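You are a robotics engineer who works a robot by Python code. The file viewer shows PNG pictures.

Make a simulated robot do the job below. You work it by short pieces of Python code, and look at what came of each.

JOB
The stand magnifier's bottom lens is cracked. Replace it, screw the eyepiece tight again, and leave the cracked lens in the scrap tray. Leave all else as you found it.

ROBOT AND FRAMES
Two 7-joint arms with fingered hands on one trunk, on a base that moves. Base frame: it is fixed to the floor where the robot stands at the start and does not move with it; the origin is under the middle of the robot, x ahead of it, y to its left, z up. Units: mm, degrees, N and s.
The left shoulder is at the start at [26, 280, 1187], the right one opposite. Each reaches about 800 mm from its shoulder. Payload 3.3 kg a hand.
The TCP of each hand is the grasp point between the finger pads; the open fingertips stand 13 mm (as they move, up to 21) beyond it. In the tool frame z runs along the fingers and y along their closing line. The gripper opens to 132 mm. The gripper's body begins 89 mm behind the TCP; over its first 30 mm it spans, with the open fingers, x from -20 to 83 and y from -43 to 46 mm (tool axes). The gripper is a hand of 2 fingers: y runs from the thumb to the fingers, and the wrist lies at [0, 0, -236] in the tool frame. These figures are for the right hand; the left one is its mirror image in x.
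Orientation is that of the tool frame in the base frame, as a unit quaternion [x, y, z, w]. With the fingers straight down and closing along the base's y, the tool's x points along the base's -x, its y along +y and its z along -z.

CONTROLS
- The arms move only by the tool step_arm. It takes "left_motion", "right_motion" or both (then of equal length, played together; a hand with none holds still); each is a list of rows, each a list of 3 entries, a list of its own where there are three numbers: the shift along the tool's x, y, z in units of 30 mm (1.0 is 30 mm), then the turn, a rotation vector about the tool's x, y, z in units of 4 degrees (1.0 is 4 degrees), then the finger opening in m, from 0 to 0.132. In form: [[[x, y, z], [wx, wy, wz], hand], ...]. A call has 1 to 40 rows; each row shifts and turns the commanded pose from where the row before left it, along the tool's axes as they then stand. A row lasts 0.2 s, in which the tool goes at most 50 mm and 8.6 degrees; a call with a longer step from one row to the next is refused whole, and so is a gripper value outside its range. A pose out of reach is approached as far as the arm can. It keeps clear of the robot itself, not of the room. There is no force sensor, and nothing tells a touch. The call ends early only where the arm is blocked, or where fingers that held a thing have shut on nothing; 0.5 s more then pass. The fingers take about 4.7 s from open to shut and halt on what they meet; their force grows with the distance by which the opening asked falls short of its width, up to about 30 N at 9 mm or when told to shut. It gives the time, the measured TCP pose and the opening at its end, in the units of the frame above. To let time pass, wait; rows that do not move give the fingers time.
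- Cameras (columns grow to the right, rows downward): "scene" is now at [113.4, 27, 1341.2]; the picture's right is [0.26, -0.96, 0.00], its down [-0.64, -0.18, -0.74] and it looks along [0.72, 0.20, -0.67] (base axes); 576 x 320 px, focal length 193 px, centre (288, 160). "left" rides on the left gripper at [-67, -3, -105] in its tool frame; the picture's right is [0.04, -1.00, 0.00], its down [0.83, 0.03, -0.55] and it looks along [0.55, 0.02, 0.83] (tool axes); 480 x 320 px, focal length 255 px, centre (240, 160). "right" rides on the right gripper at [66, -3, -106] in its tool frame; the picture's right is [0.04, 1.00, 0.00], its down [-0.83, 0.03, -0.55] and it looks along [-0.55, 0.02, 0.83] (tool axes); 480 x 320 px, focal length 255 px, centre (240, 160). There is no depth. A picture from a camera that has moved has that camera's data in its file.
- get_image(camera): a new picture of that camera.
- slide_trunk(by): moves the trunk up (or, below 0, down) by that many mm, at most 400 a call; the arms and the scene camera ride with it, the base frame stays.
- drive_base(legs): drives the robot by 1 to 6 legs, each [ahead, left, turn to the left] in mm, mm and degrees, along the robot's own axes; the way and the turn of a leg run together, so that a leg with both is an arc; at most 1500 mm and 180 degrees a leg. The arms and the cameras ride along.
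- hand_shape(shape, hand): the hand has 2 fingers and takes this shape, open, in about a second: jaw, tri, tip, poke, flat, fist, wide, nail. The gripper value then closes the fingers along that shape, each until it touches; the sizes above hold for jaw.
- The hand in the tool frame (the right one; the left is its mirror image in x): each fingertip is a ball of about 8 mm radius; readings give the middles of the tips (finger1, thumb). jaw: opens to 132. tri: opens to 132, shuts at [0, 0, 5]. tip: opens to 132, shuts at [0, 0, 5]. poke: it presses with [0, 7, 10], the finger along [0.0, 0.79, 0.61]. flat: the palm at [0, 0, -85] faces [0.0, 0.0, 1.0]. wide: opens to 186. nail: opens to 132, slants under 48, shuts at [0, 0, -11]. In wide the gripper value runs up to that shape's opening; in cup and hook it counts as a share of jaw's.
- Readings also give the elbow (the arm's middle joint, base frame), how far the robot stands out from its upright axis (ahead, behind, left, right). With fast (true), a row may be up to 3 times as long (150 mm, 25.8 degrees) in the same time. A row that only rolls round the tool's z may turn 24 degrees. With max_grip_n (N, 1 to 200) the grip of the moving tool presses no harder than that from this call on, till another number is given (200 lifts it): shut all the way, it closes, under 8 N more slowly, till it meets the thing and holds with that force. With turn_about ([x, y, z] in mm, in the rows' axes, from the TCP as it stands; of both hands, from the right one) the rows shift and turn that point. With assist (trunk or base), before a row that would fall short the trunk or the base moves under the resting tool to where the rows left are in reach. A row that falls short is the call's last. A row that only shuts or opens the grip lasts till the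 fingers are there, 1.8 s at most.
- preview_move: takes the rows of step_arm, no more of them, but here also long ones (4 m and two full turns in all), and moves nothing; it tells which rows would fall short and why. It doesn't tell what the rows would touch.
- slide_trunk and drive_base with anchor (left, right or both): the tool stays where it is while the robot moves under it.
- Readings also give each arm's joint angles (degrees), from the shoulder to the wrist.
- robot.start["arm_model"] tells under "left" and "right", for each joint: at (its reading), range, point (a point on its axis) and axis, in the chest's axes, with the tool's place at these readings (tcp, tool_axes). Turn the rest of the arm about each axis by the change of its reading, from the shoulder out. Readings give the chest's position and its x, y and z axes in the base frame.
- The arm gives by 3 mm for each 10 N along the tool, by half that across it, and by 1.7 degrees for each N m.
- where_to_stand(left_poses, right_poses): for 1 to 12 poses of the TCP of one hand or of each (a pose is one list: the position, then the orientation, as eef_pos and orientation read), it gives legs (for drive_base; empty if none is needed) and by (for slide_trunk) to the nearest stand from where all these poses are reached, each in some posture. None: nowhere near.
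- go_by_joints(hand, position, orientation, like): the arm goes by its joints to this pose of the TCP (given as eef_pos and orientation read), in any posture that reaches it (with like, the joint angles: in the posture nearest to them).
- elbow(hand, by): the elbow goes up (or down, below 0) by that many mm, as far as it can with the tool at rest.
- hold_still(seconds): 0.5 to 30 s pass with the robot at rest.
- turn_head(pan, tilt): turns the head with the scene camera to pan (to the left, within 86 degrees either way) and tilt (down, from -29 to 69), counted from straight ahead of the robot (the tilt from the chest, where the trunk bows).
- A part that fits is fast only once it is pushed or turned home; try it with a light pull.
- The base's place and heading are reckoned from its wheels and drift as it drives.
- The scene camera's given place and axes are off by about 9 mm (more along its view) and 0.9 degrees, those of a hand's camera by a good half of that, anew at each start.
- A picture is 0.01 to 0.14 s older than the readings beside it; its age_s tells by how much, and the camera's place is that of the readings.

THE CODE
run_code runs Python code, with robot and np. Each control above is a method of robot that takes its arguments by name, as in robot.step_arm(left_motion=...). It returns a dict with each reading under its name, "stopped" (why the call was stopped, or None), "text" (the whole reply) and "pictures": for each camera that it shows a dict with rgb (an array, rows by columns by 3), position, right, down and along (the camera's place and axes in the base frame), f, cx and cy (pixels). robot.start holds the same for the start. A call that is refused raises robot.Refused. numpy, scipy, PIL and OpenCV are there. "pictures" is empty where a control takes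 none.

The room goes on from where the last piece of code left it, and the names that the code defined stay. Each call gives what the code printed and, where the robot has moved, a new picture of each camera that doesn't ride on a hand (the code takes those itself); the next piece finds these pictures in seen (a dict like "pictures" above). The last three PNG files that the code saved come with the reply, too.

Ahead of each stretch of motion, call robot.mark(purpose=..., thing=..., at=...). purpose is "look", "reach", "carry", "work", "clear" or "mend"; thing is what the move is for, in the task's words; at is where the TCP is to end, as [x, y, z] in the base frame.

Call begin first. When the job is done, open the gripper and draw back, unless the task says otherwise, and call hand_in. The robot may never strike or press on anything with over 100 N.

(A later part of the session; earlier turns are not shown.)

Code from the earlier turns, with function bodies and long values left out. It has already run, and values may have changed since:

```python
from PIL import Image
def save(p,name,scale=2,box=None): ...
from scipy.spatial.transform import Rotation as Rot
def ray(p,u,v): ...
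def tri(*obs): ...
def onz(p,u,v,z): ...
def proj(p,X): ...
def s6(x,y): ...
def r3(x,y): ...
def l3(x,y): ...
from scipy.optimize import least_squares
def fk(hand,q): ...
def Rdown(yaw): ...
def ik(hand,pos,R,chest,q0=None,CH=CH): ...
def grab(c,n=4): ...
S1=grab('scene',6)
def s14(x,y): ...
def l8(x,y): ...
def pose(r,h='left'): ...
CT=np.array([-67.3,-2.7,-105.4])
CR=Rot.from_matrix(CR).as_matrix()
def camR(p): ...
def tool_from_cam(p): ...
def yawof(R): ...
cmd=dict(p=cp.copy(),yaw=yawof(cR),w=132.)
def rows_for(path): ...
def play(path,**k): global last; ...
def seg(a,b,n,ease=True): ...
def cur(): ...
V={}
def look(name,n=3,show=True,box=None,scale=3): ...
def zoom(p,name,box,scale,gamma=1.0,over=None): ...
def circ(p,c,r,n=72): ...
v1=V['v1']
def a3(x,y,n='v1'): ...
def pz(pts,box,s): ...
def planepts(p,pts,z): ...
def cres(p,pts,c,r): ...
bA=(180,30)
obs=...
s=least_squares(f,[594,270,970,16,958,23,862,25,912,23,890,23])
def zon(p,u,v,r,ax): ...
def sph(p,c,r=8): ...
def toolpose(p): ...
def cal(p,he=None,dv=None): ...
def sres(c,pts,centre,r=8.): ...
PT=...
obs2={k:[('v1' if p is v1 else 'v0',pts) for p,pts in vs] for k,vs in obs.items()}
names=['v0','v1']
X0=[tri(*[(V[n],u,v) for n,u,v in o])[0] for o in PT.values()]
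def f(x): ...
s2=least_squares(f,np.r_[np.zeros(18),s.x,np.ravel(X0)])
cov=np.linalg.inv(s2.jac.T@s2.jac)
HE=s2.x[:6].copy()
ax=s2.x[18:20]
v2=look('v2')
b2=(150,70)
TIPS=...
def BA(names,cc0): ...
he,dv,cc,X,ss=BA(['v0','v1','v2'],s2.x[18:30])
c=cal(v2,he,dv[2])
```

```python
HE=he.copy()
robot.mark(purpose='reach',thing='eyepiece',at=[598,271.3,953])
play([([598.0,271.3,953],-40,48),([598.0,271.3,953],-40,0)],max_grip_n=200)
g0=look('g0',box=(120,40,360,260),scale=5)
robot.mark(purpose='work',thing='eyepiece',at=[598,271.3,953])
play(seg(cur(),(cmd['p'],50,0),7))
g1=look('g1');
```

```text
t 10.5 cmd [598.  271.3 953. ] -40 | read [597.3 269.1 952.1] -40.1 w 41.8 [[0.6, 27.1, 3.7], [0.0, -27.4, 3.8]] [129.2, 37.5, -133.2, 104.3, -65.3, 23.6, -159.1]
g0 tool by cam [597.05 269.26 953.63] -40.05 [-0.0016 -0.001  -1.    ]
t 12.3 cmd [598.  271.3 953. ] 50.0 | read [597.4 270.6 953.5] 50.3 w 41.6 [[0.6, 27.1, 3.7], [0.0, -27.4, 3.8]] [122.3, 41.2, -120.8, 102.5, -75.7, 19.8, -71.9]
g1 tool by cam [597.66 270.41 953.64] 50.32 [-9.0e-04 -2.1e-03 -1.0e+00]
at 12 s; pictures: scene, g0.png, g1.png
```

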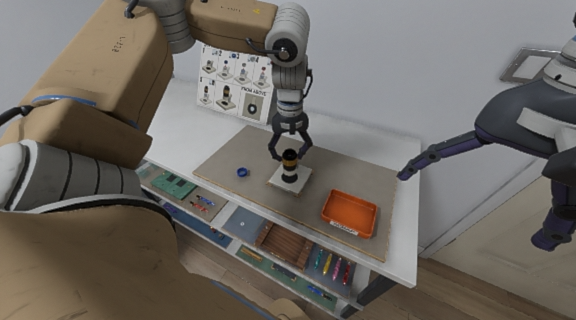

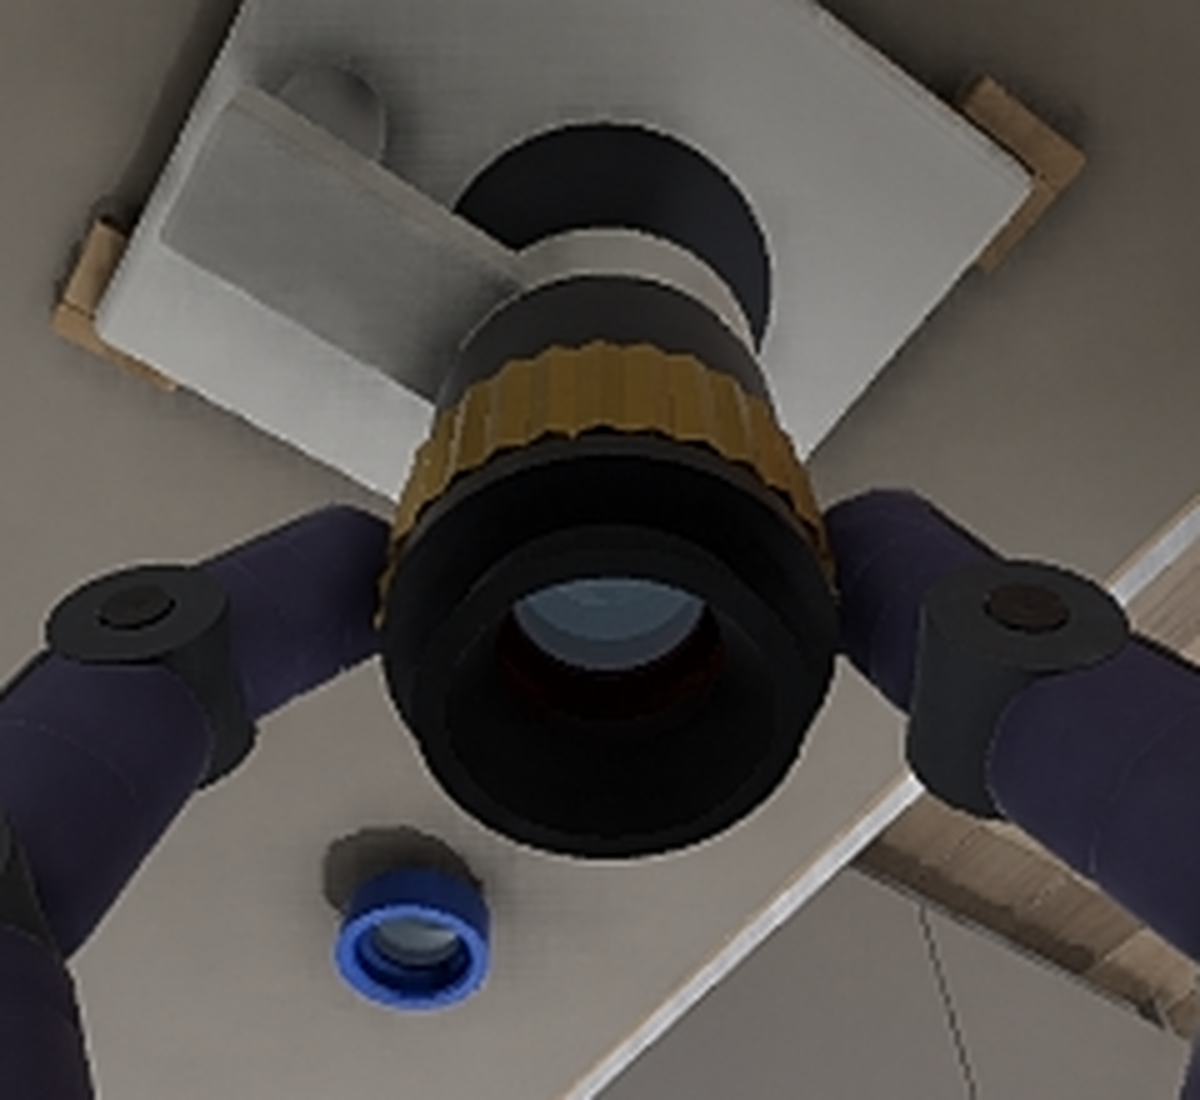

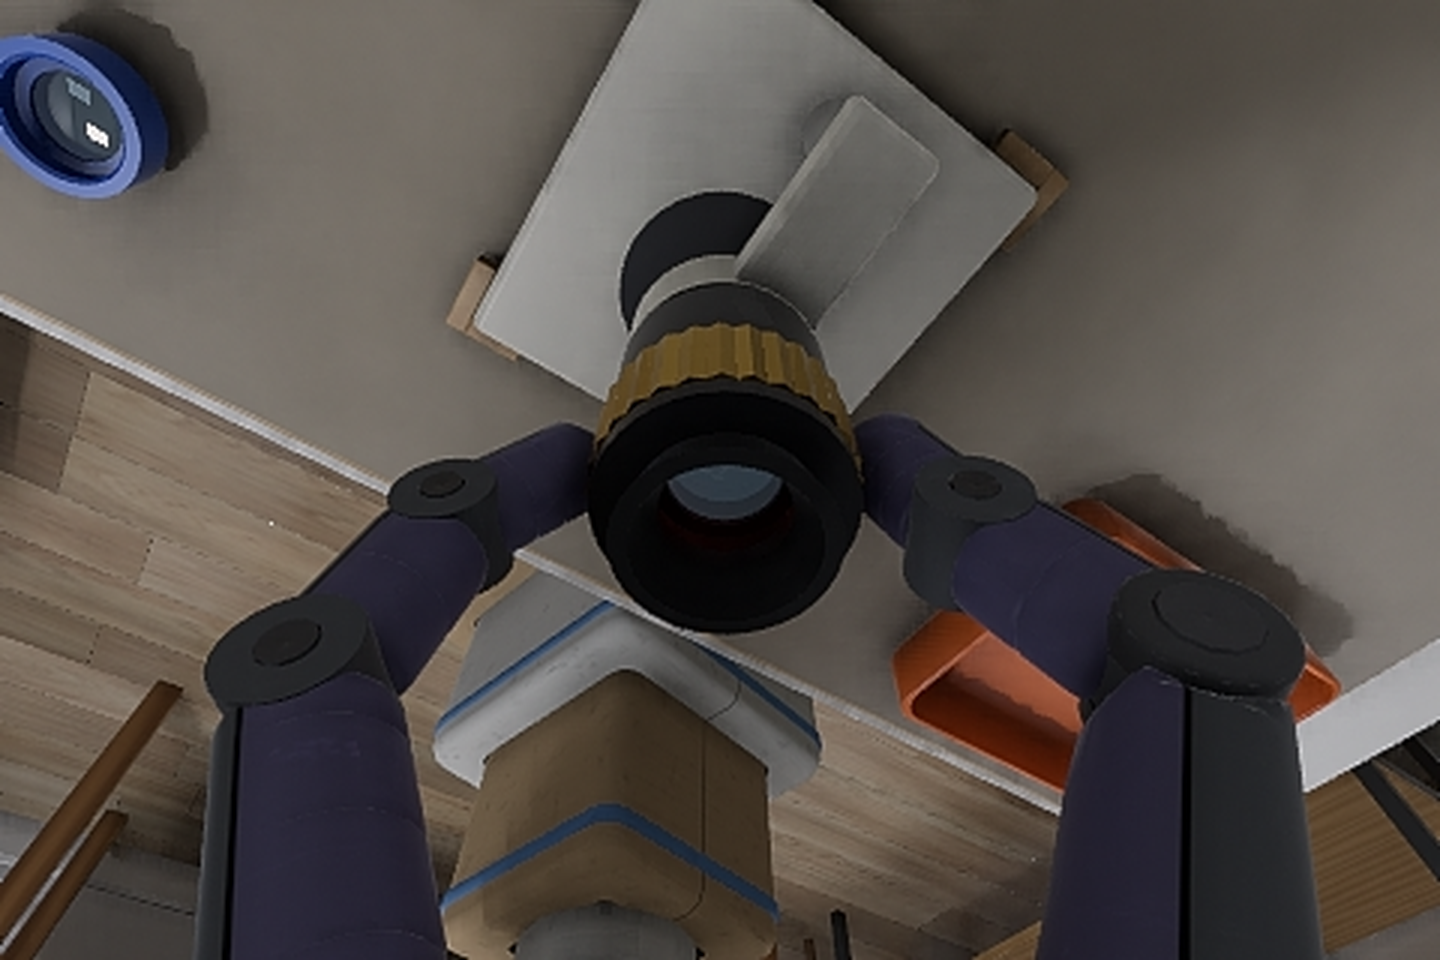

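```python
def side(ps,name,box,scale,gamma=0.7,vert=False):
    ims=[]
    for p in ps:
        a=(255*(np.asarray(p['rgb'],float)/255)**gamma).clip(0,255).astype(np.uint8)
        im=Image.fromarray(a).crop(box);ims.append(np.array(im.resize((im.width*scale,im.height*scale),Image.BICUBIC)))
    Image.fromarray(np.concatenate(ims,0 if vert else 1)).save(name)
side([g0,g1],'a.png',(190,55,295,220),7)
```

```text
at 12 s; pictures: a.png
```

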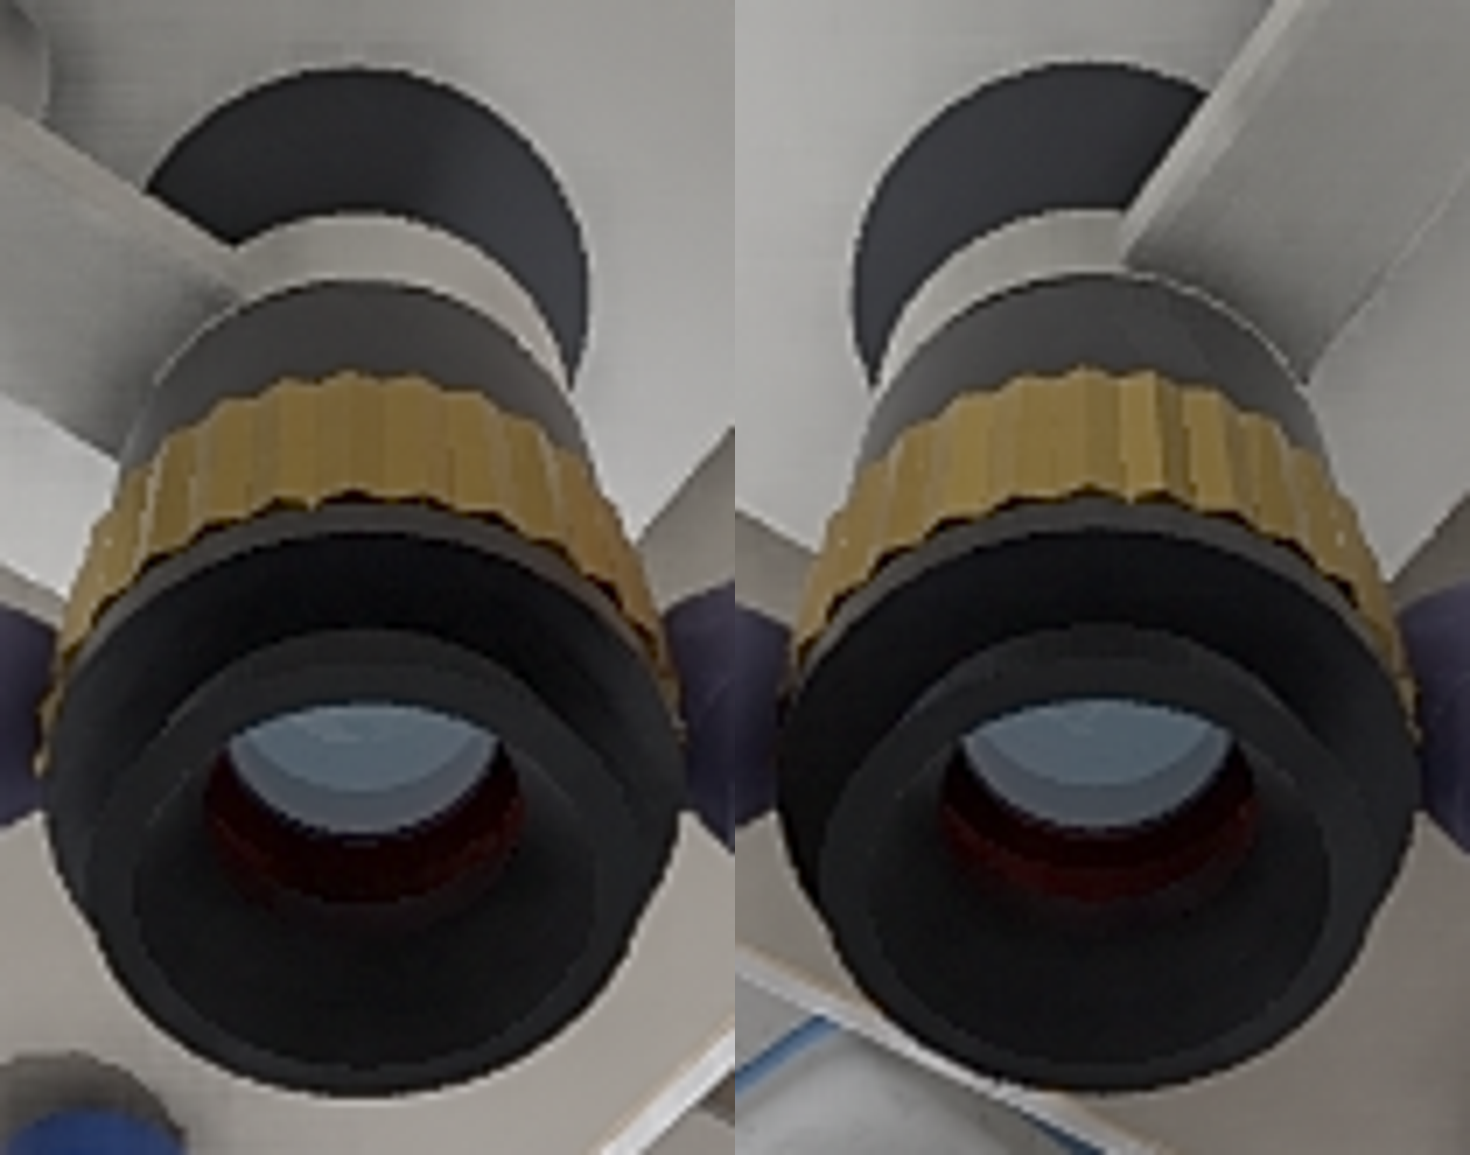

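```python
robot.mark(purpose='work',thing='eyepiece',at=[597.7,271,955.5])
play(seg(cur(),([597.7,271.0,955.5],282.5,0),28,ease=False))
g2=look('g2')
side([g0,g2],'a.png',(190,55,295,220),7)
```

```text
t 18.3 cmd [597.7 271.  955.5] 282.5 | read [596.2 271.  953.6] -77.5 w 41.0 [[0.6, 27.1, 3.7], [0.0, -27.4, 3.8]] [122.6, 41.0, -121.1, 102.3, -75.7, 20.5, 160.2]
g2 tool by cam [596.91 270.25 953.71] -77.33 [-0.0082 -0.0029 -1.    ]
at 18 s; pictures: scene, g2.png, a.png
```

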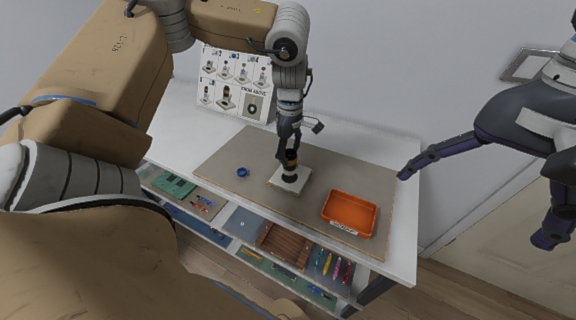

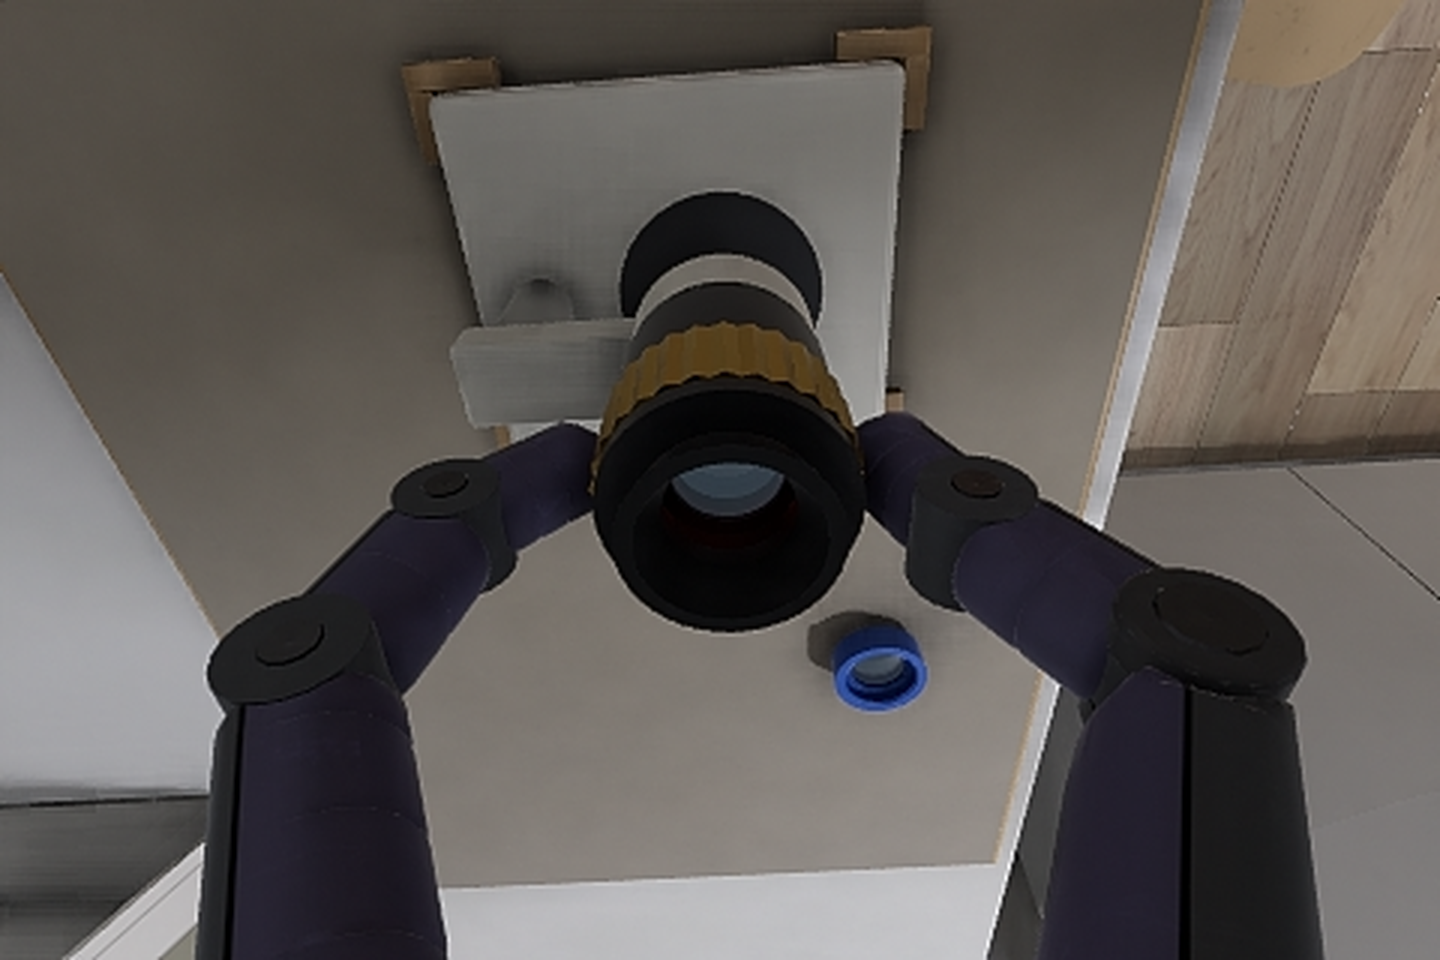

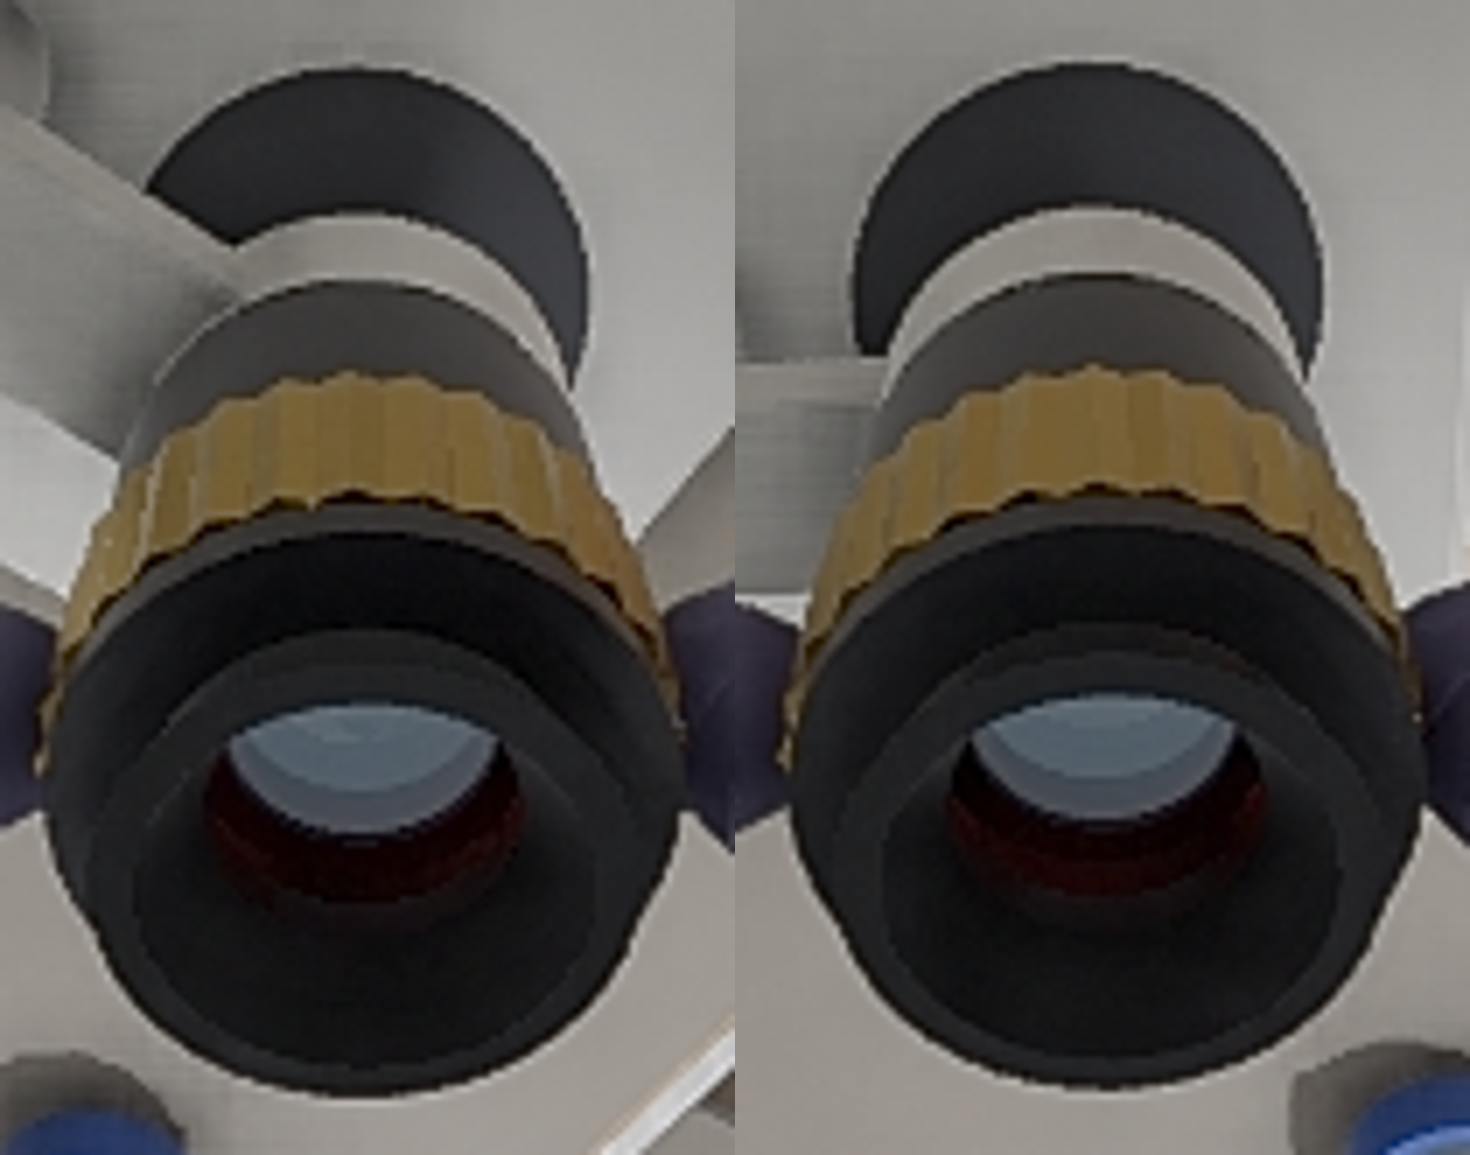

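```python
robot.mark(purpose='work',thing='eyepiece',at=[597.9,271,959.5])
play(seg(cur(),([597.9,271.0,959.5],287,0),3,ease=False))
g3=look('g3')
side([g2,g3],'a.png',(125,0,320,220),4)
side([g2,g3],'b.png',(190,55,295,220),7)
```

```text
t 19.1 cmd [597.9 271.  959.5] 287.0 | read [598.2 272.1 954.7] -73.0 w 40.9 [[-0.2, 27.8, 5.3], [0.0, -27.4, 3.8]] [122.5, 41.3, -120.4, 102.1, -76.3, 20.4, 164.3]
g3 tool by cam [597.73 272.25 955.89] -73.0 [-0.0045 -0.0029 -1.    ]
at 19 s; pictures: scene, g3.png, a.png, b.png
```

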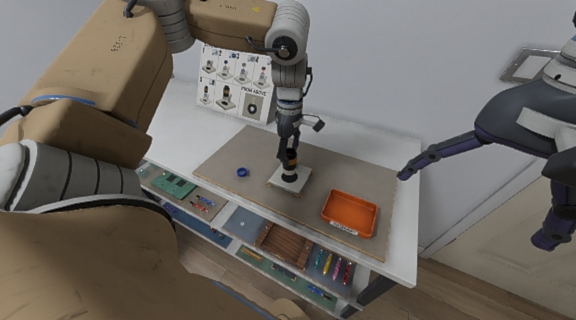

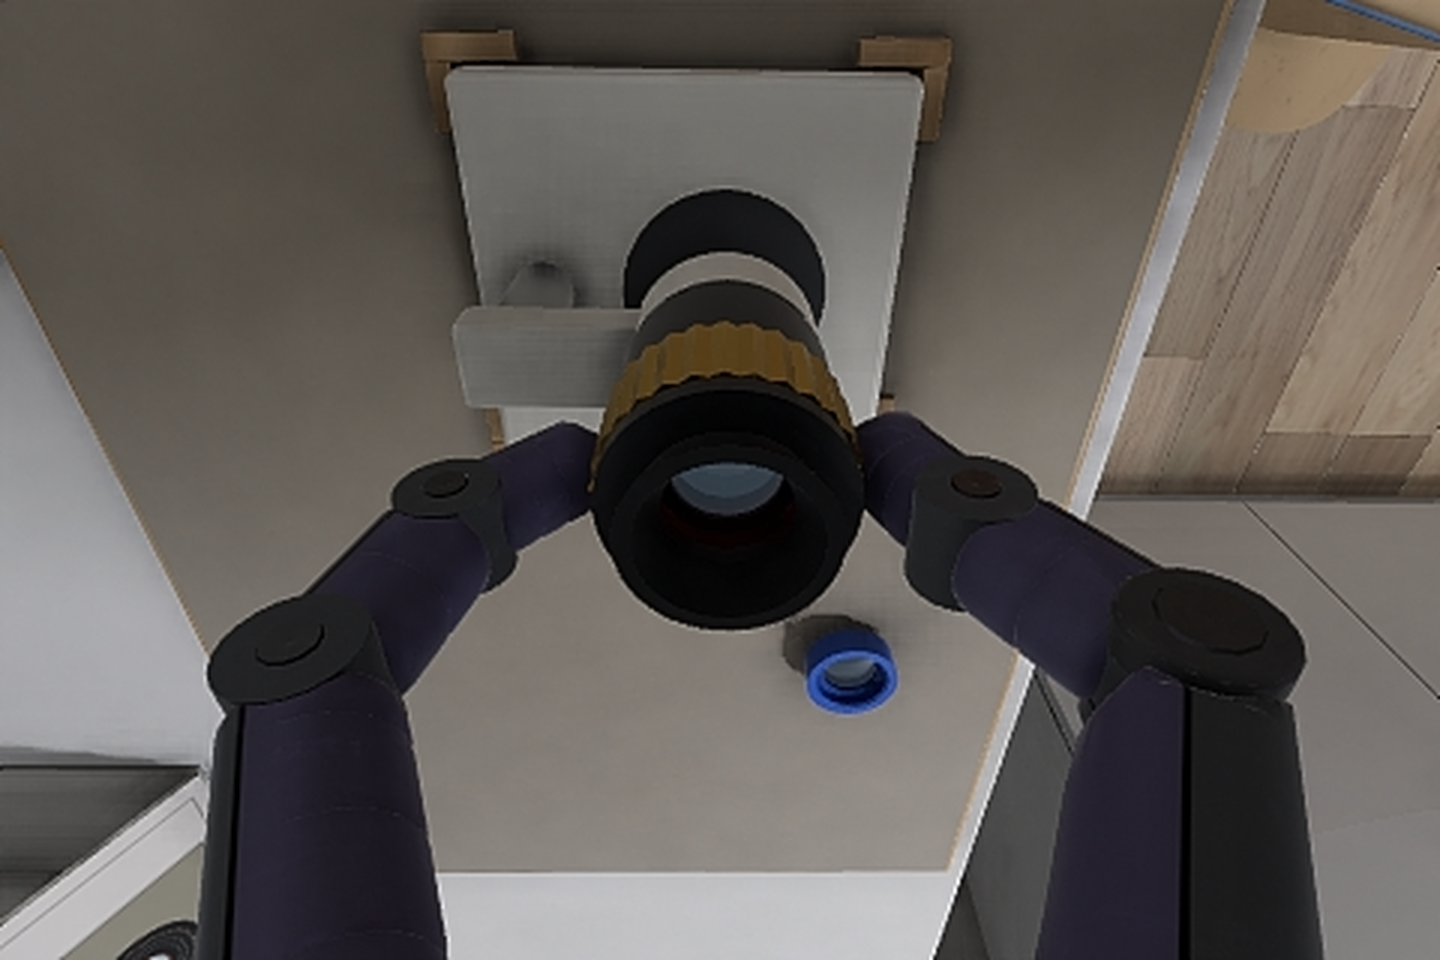

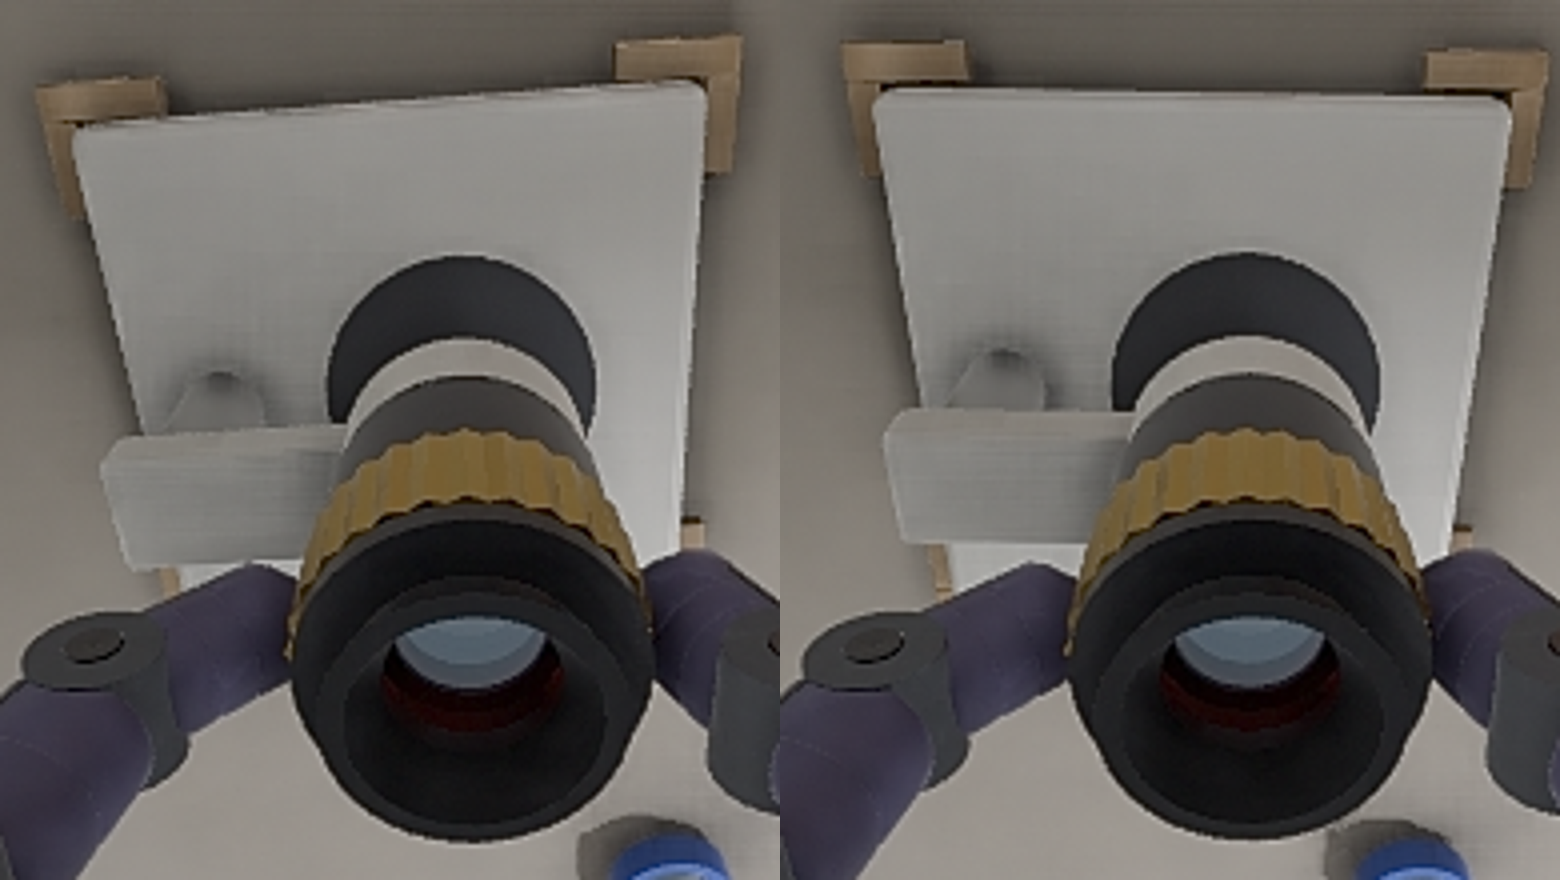

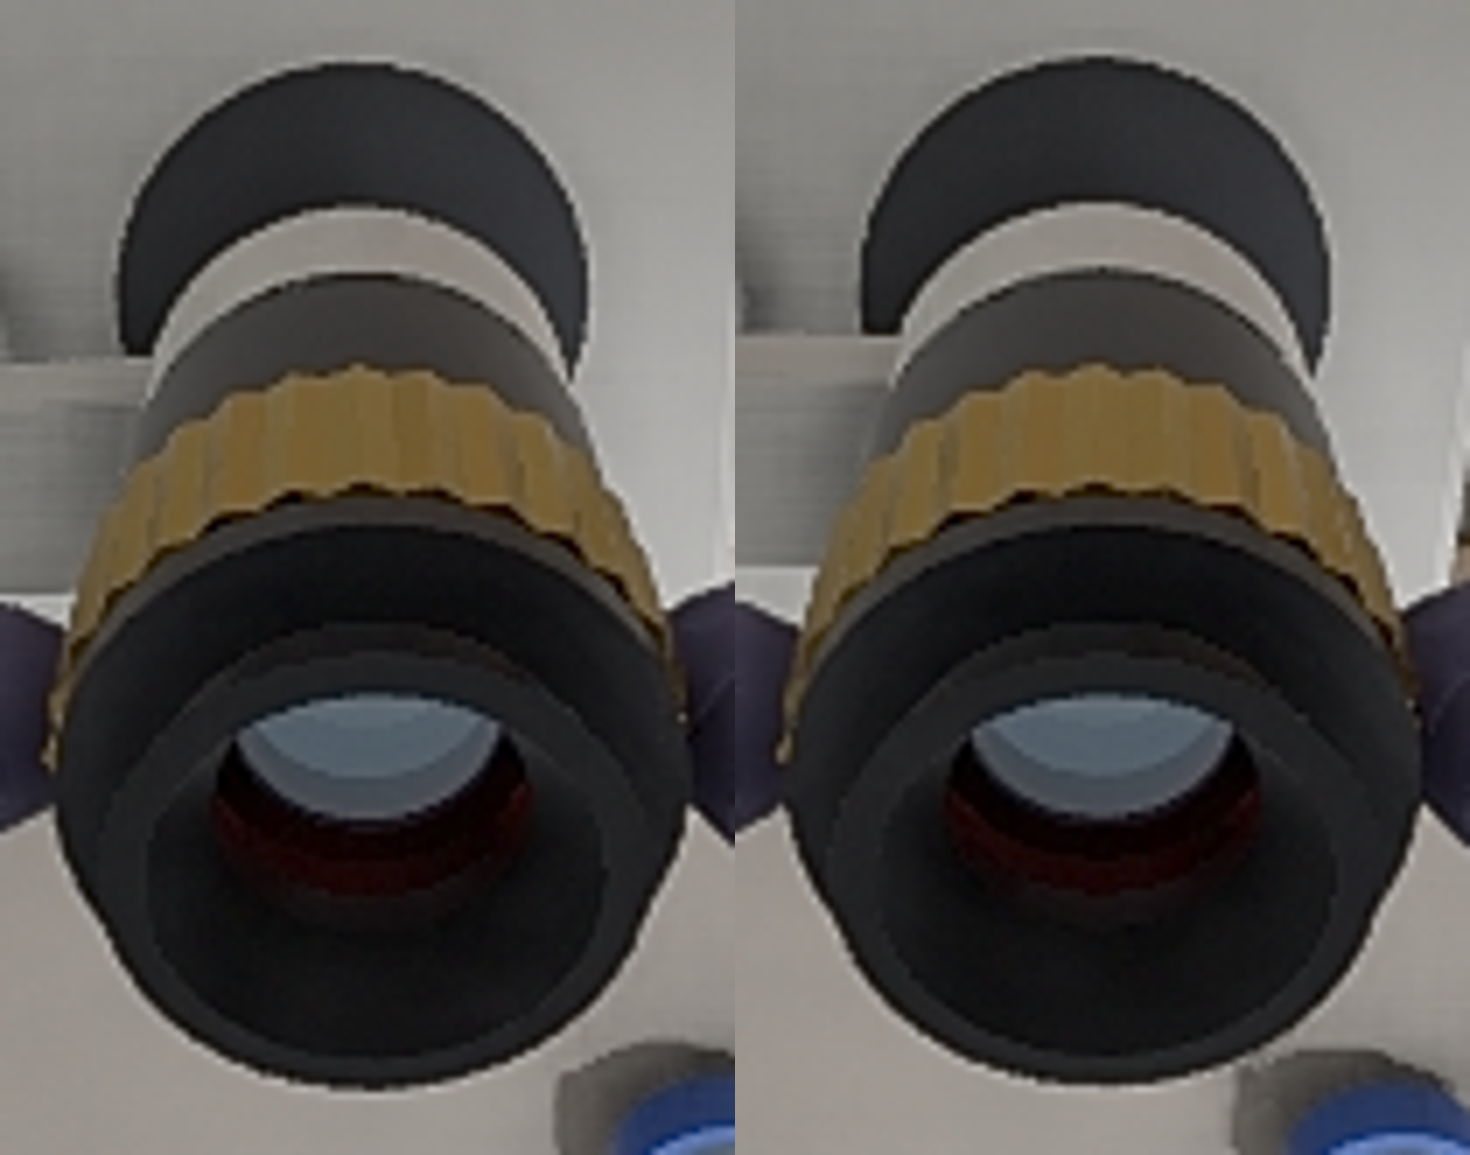

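```python
robot.mark(purpose='work',thing='eyepiece',at=[597.9,271,953.8])
A=np.array([597.9,271.0,953.8])
path=seg(cur(),(A,287,0),2,ease=False)+[(A,287,54)]+seg((A,287,54),(A,-43,54),18)+[(A,-43,0)]
play(path)
g4=look('g4',show=False)
side([g0,g4],'a.png',(190,55,295,220),7)
```

```text
t 25.4 cmd [597.9 271.  953.8] -43 | read [597.2 270.9 953.8] -43.1 w 40.5 [[-0.2, 27.8, 5.3], [0.0, -27.4, 3.8]] [128.3, 38.0, -131.3, 103.6, -67.1, 23.5, -162.9]
g4 tool by cam [596.88 269.67 954.91] -42.94 [-2.8e-03 -5.0e-04 -1.0e+00]
at 25 s; pictures: scene, a.png
```

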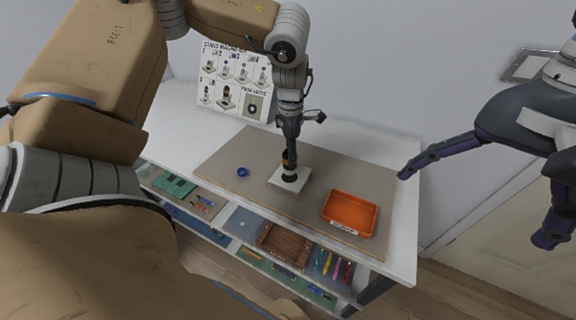

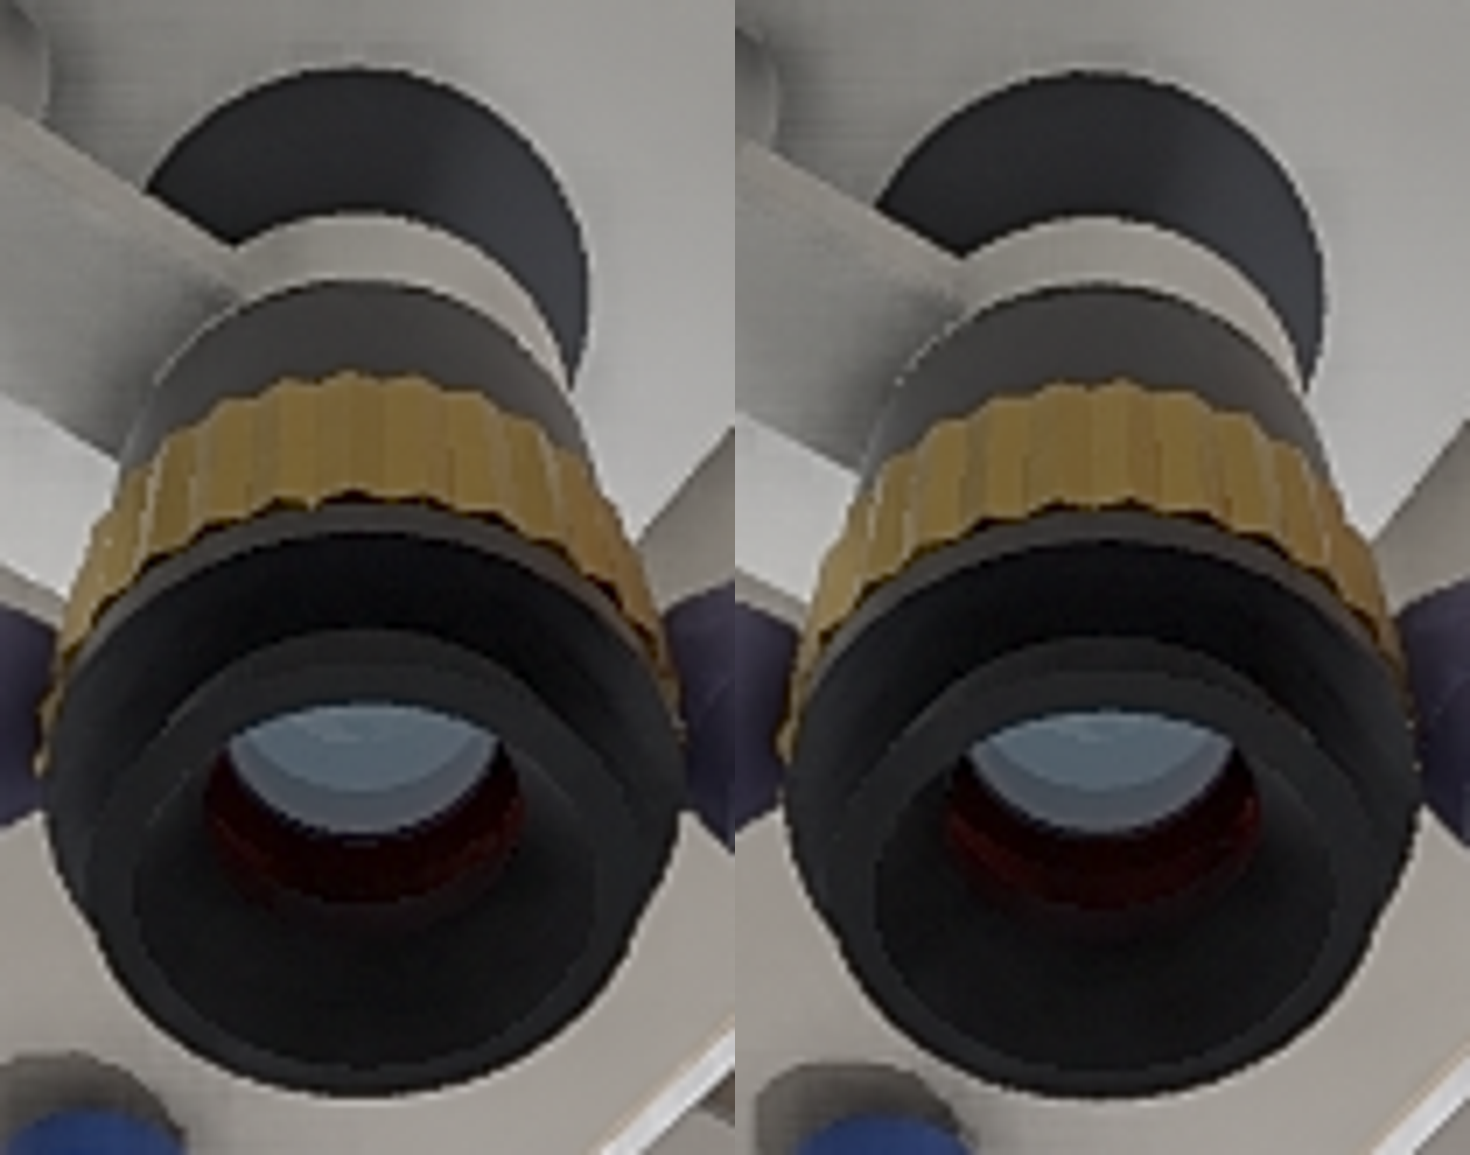

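```python
robot.mark(purpose='work',thing='eyepiece',at=[597.9,271,956.8])
play(seg(cur(),([597.9,271.0,956.8],117,0),19,ease=False))
g5=look('g5')
side([g4,g5],'a.png',(190,55,295,220),7)
```

```text
t 29.6 cmd [597.9 271.  956.8] 117.0 | read [597.3 271.8 955.8] 117.2 w 40.0 [[-0.2, 27.8, 5.3], [0.0, -27.4, 3.8]] [124.3, 40.6, -123.5, 102.6, -74.0, 21.4, -4.8]
g5 tool by cam [597.1  271.49 955.99] 117.39 [-0.0054 -0.0039 -1.    ]
at 30 s; pictures: scene, g5.png, a.png
```

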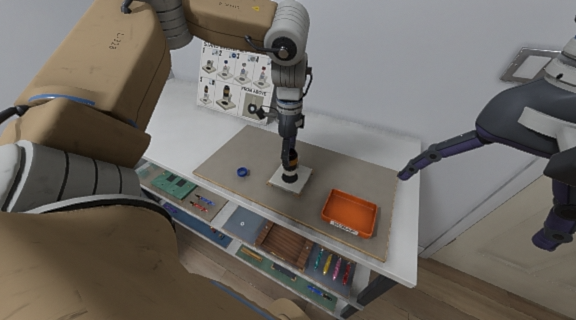

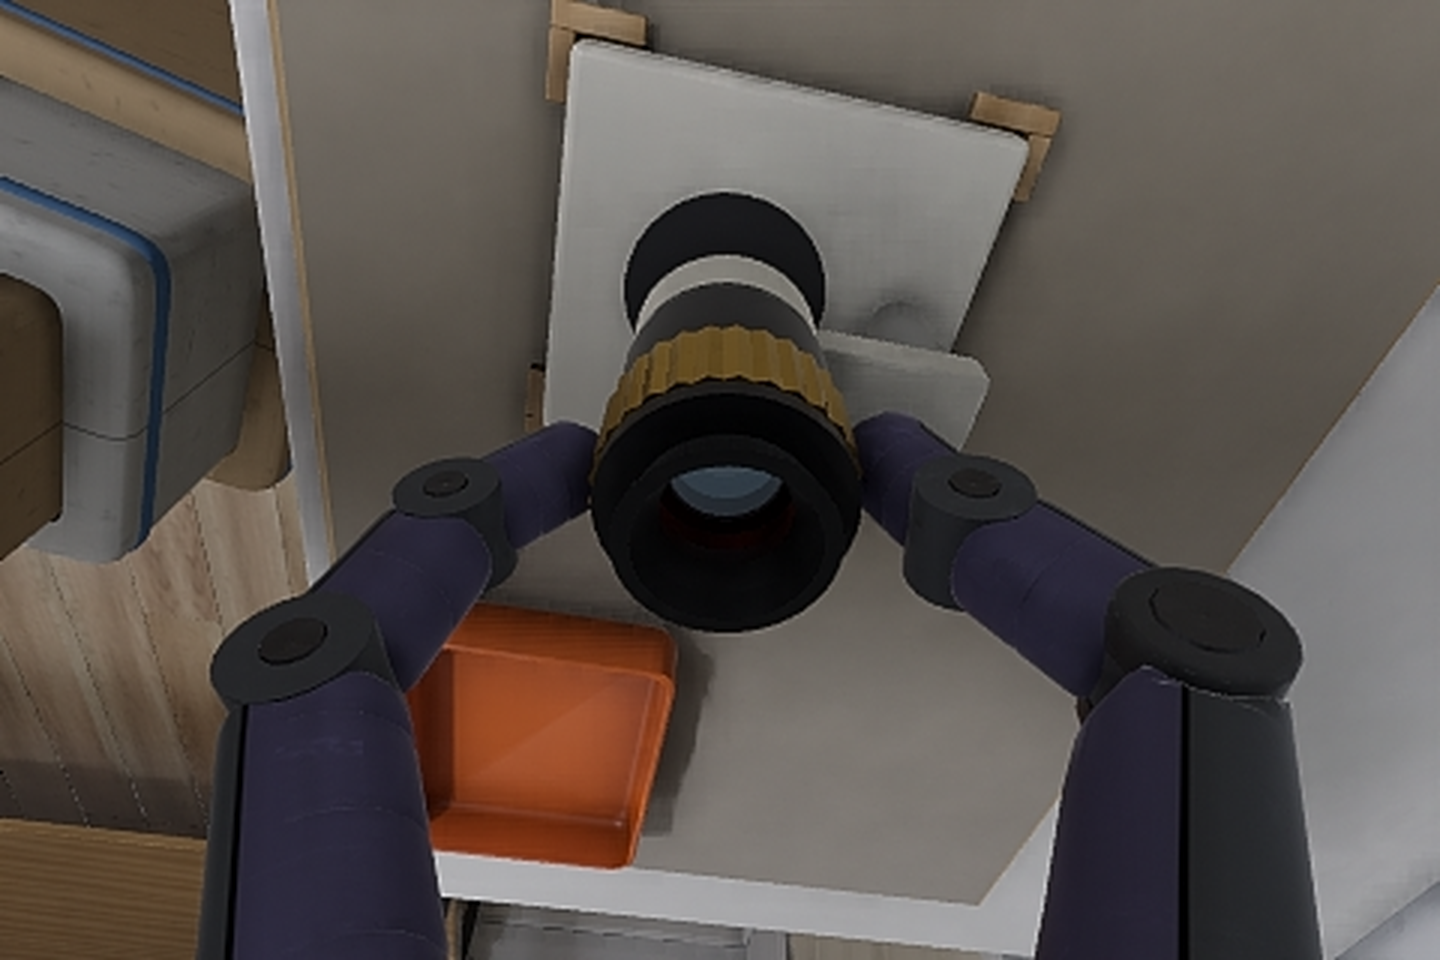

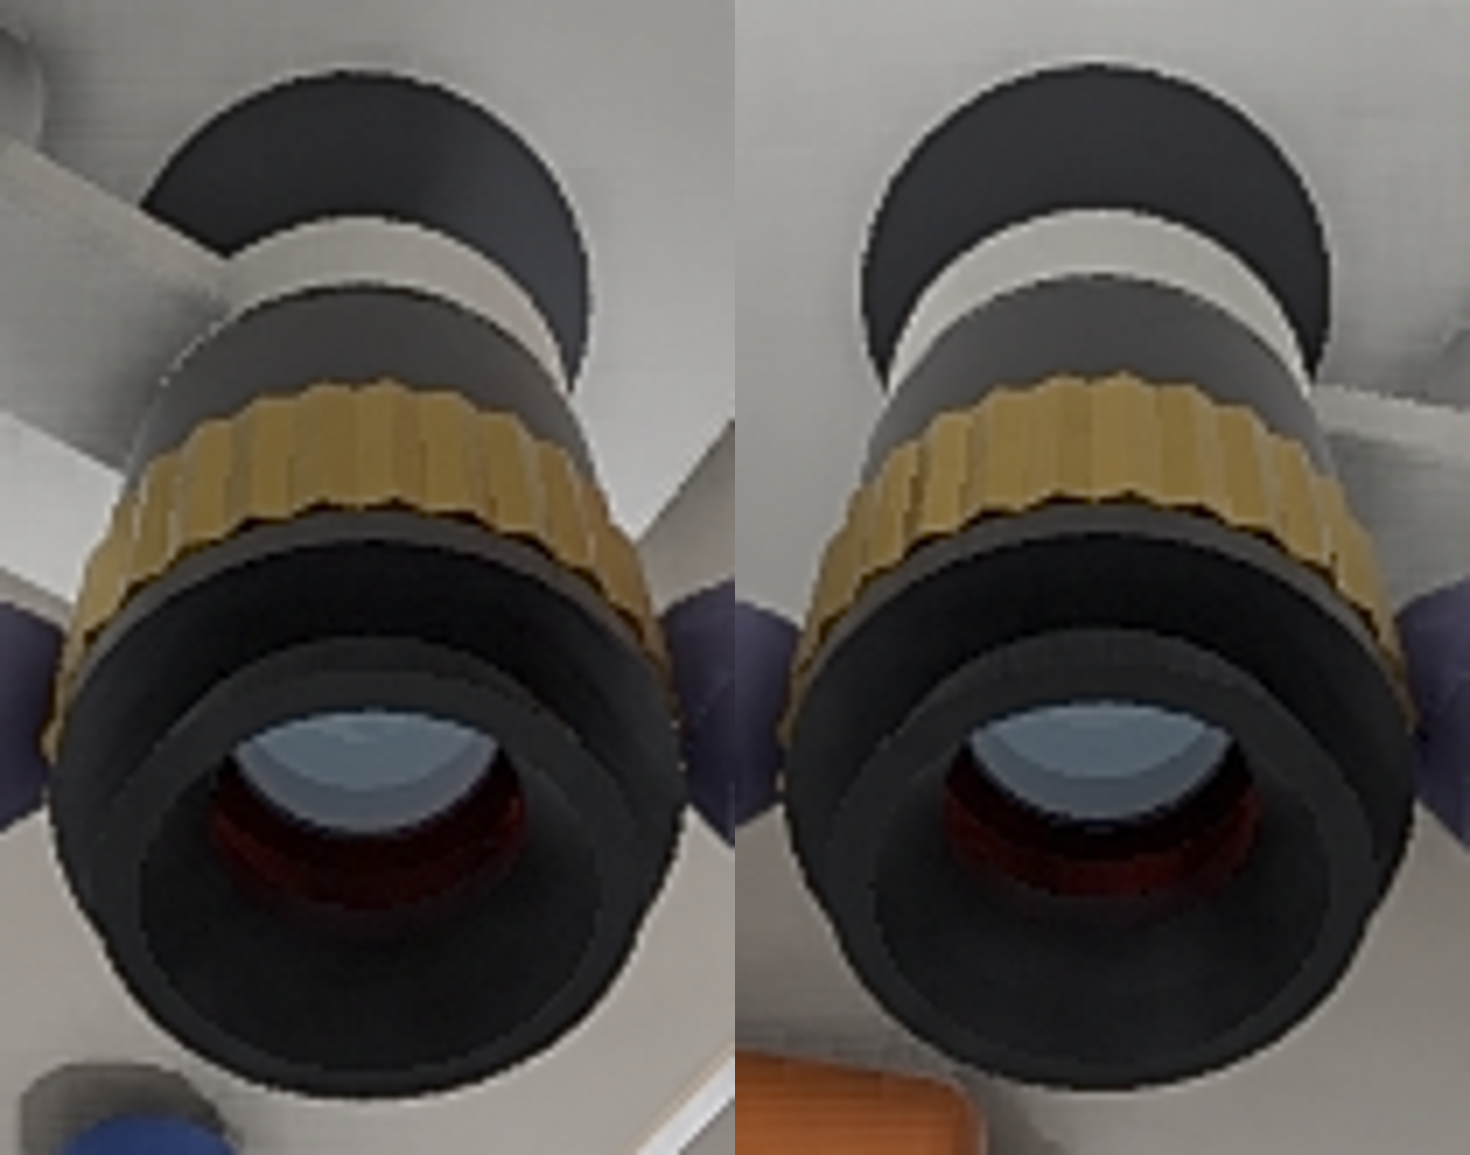

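```python
robot.mark(purpose='work',thing='eyepiece',at=[597.9,271,958])
play(seg(cur(),([597.9,271.0,958.0],287,0),20,ease=False))
g6=look('g6')
side([g5,g6],'a.png',(190,55,295,220),7)
```

```text
t 33.9 cmd [597.9 271.  958. ] 287.0 | read [596.  269.6 956.7] -72.8 w 39.7 [[-0.2, 27.8, 5.3], [0.0, -27.4, 3.8]] [122.5, 41.0, -120.3, 102.1, -76.4, 20.5, 164.8]
g6 tool by cam [598.26 271.08 957.78] -72.67 [-0.0036 -0.0044 -1.    ]
at 34 s; pictures: scene, g6.png, a.png
```

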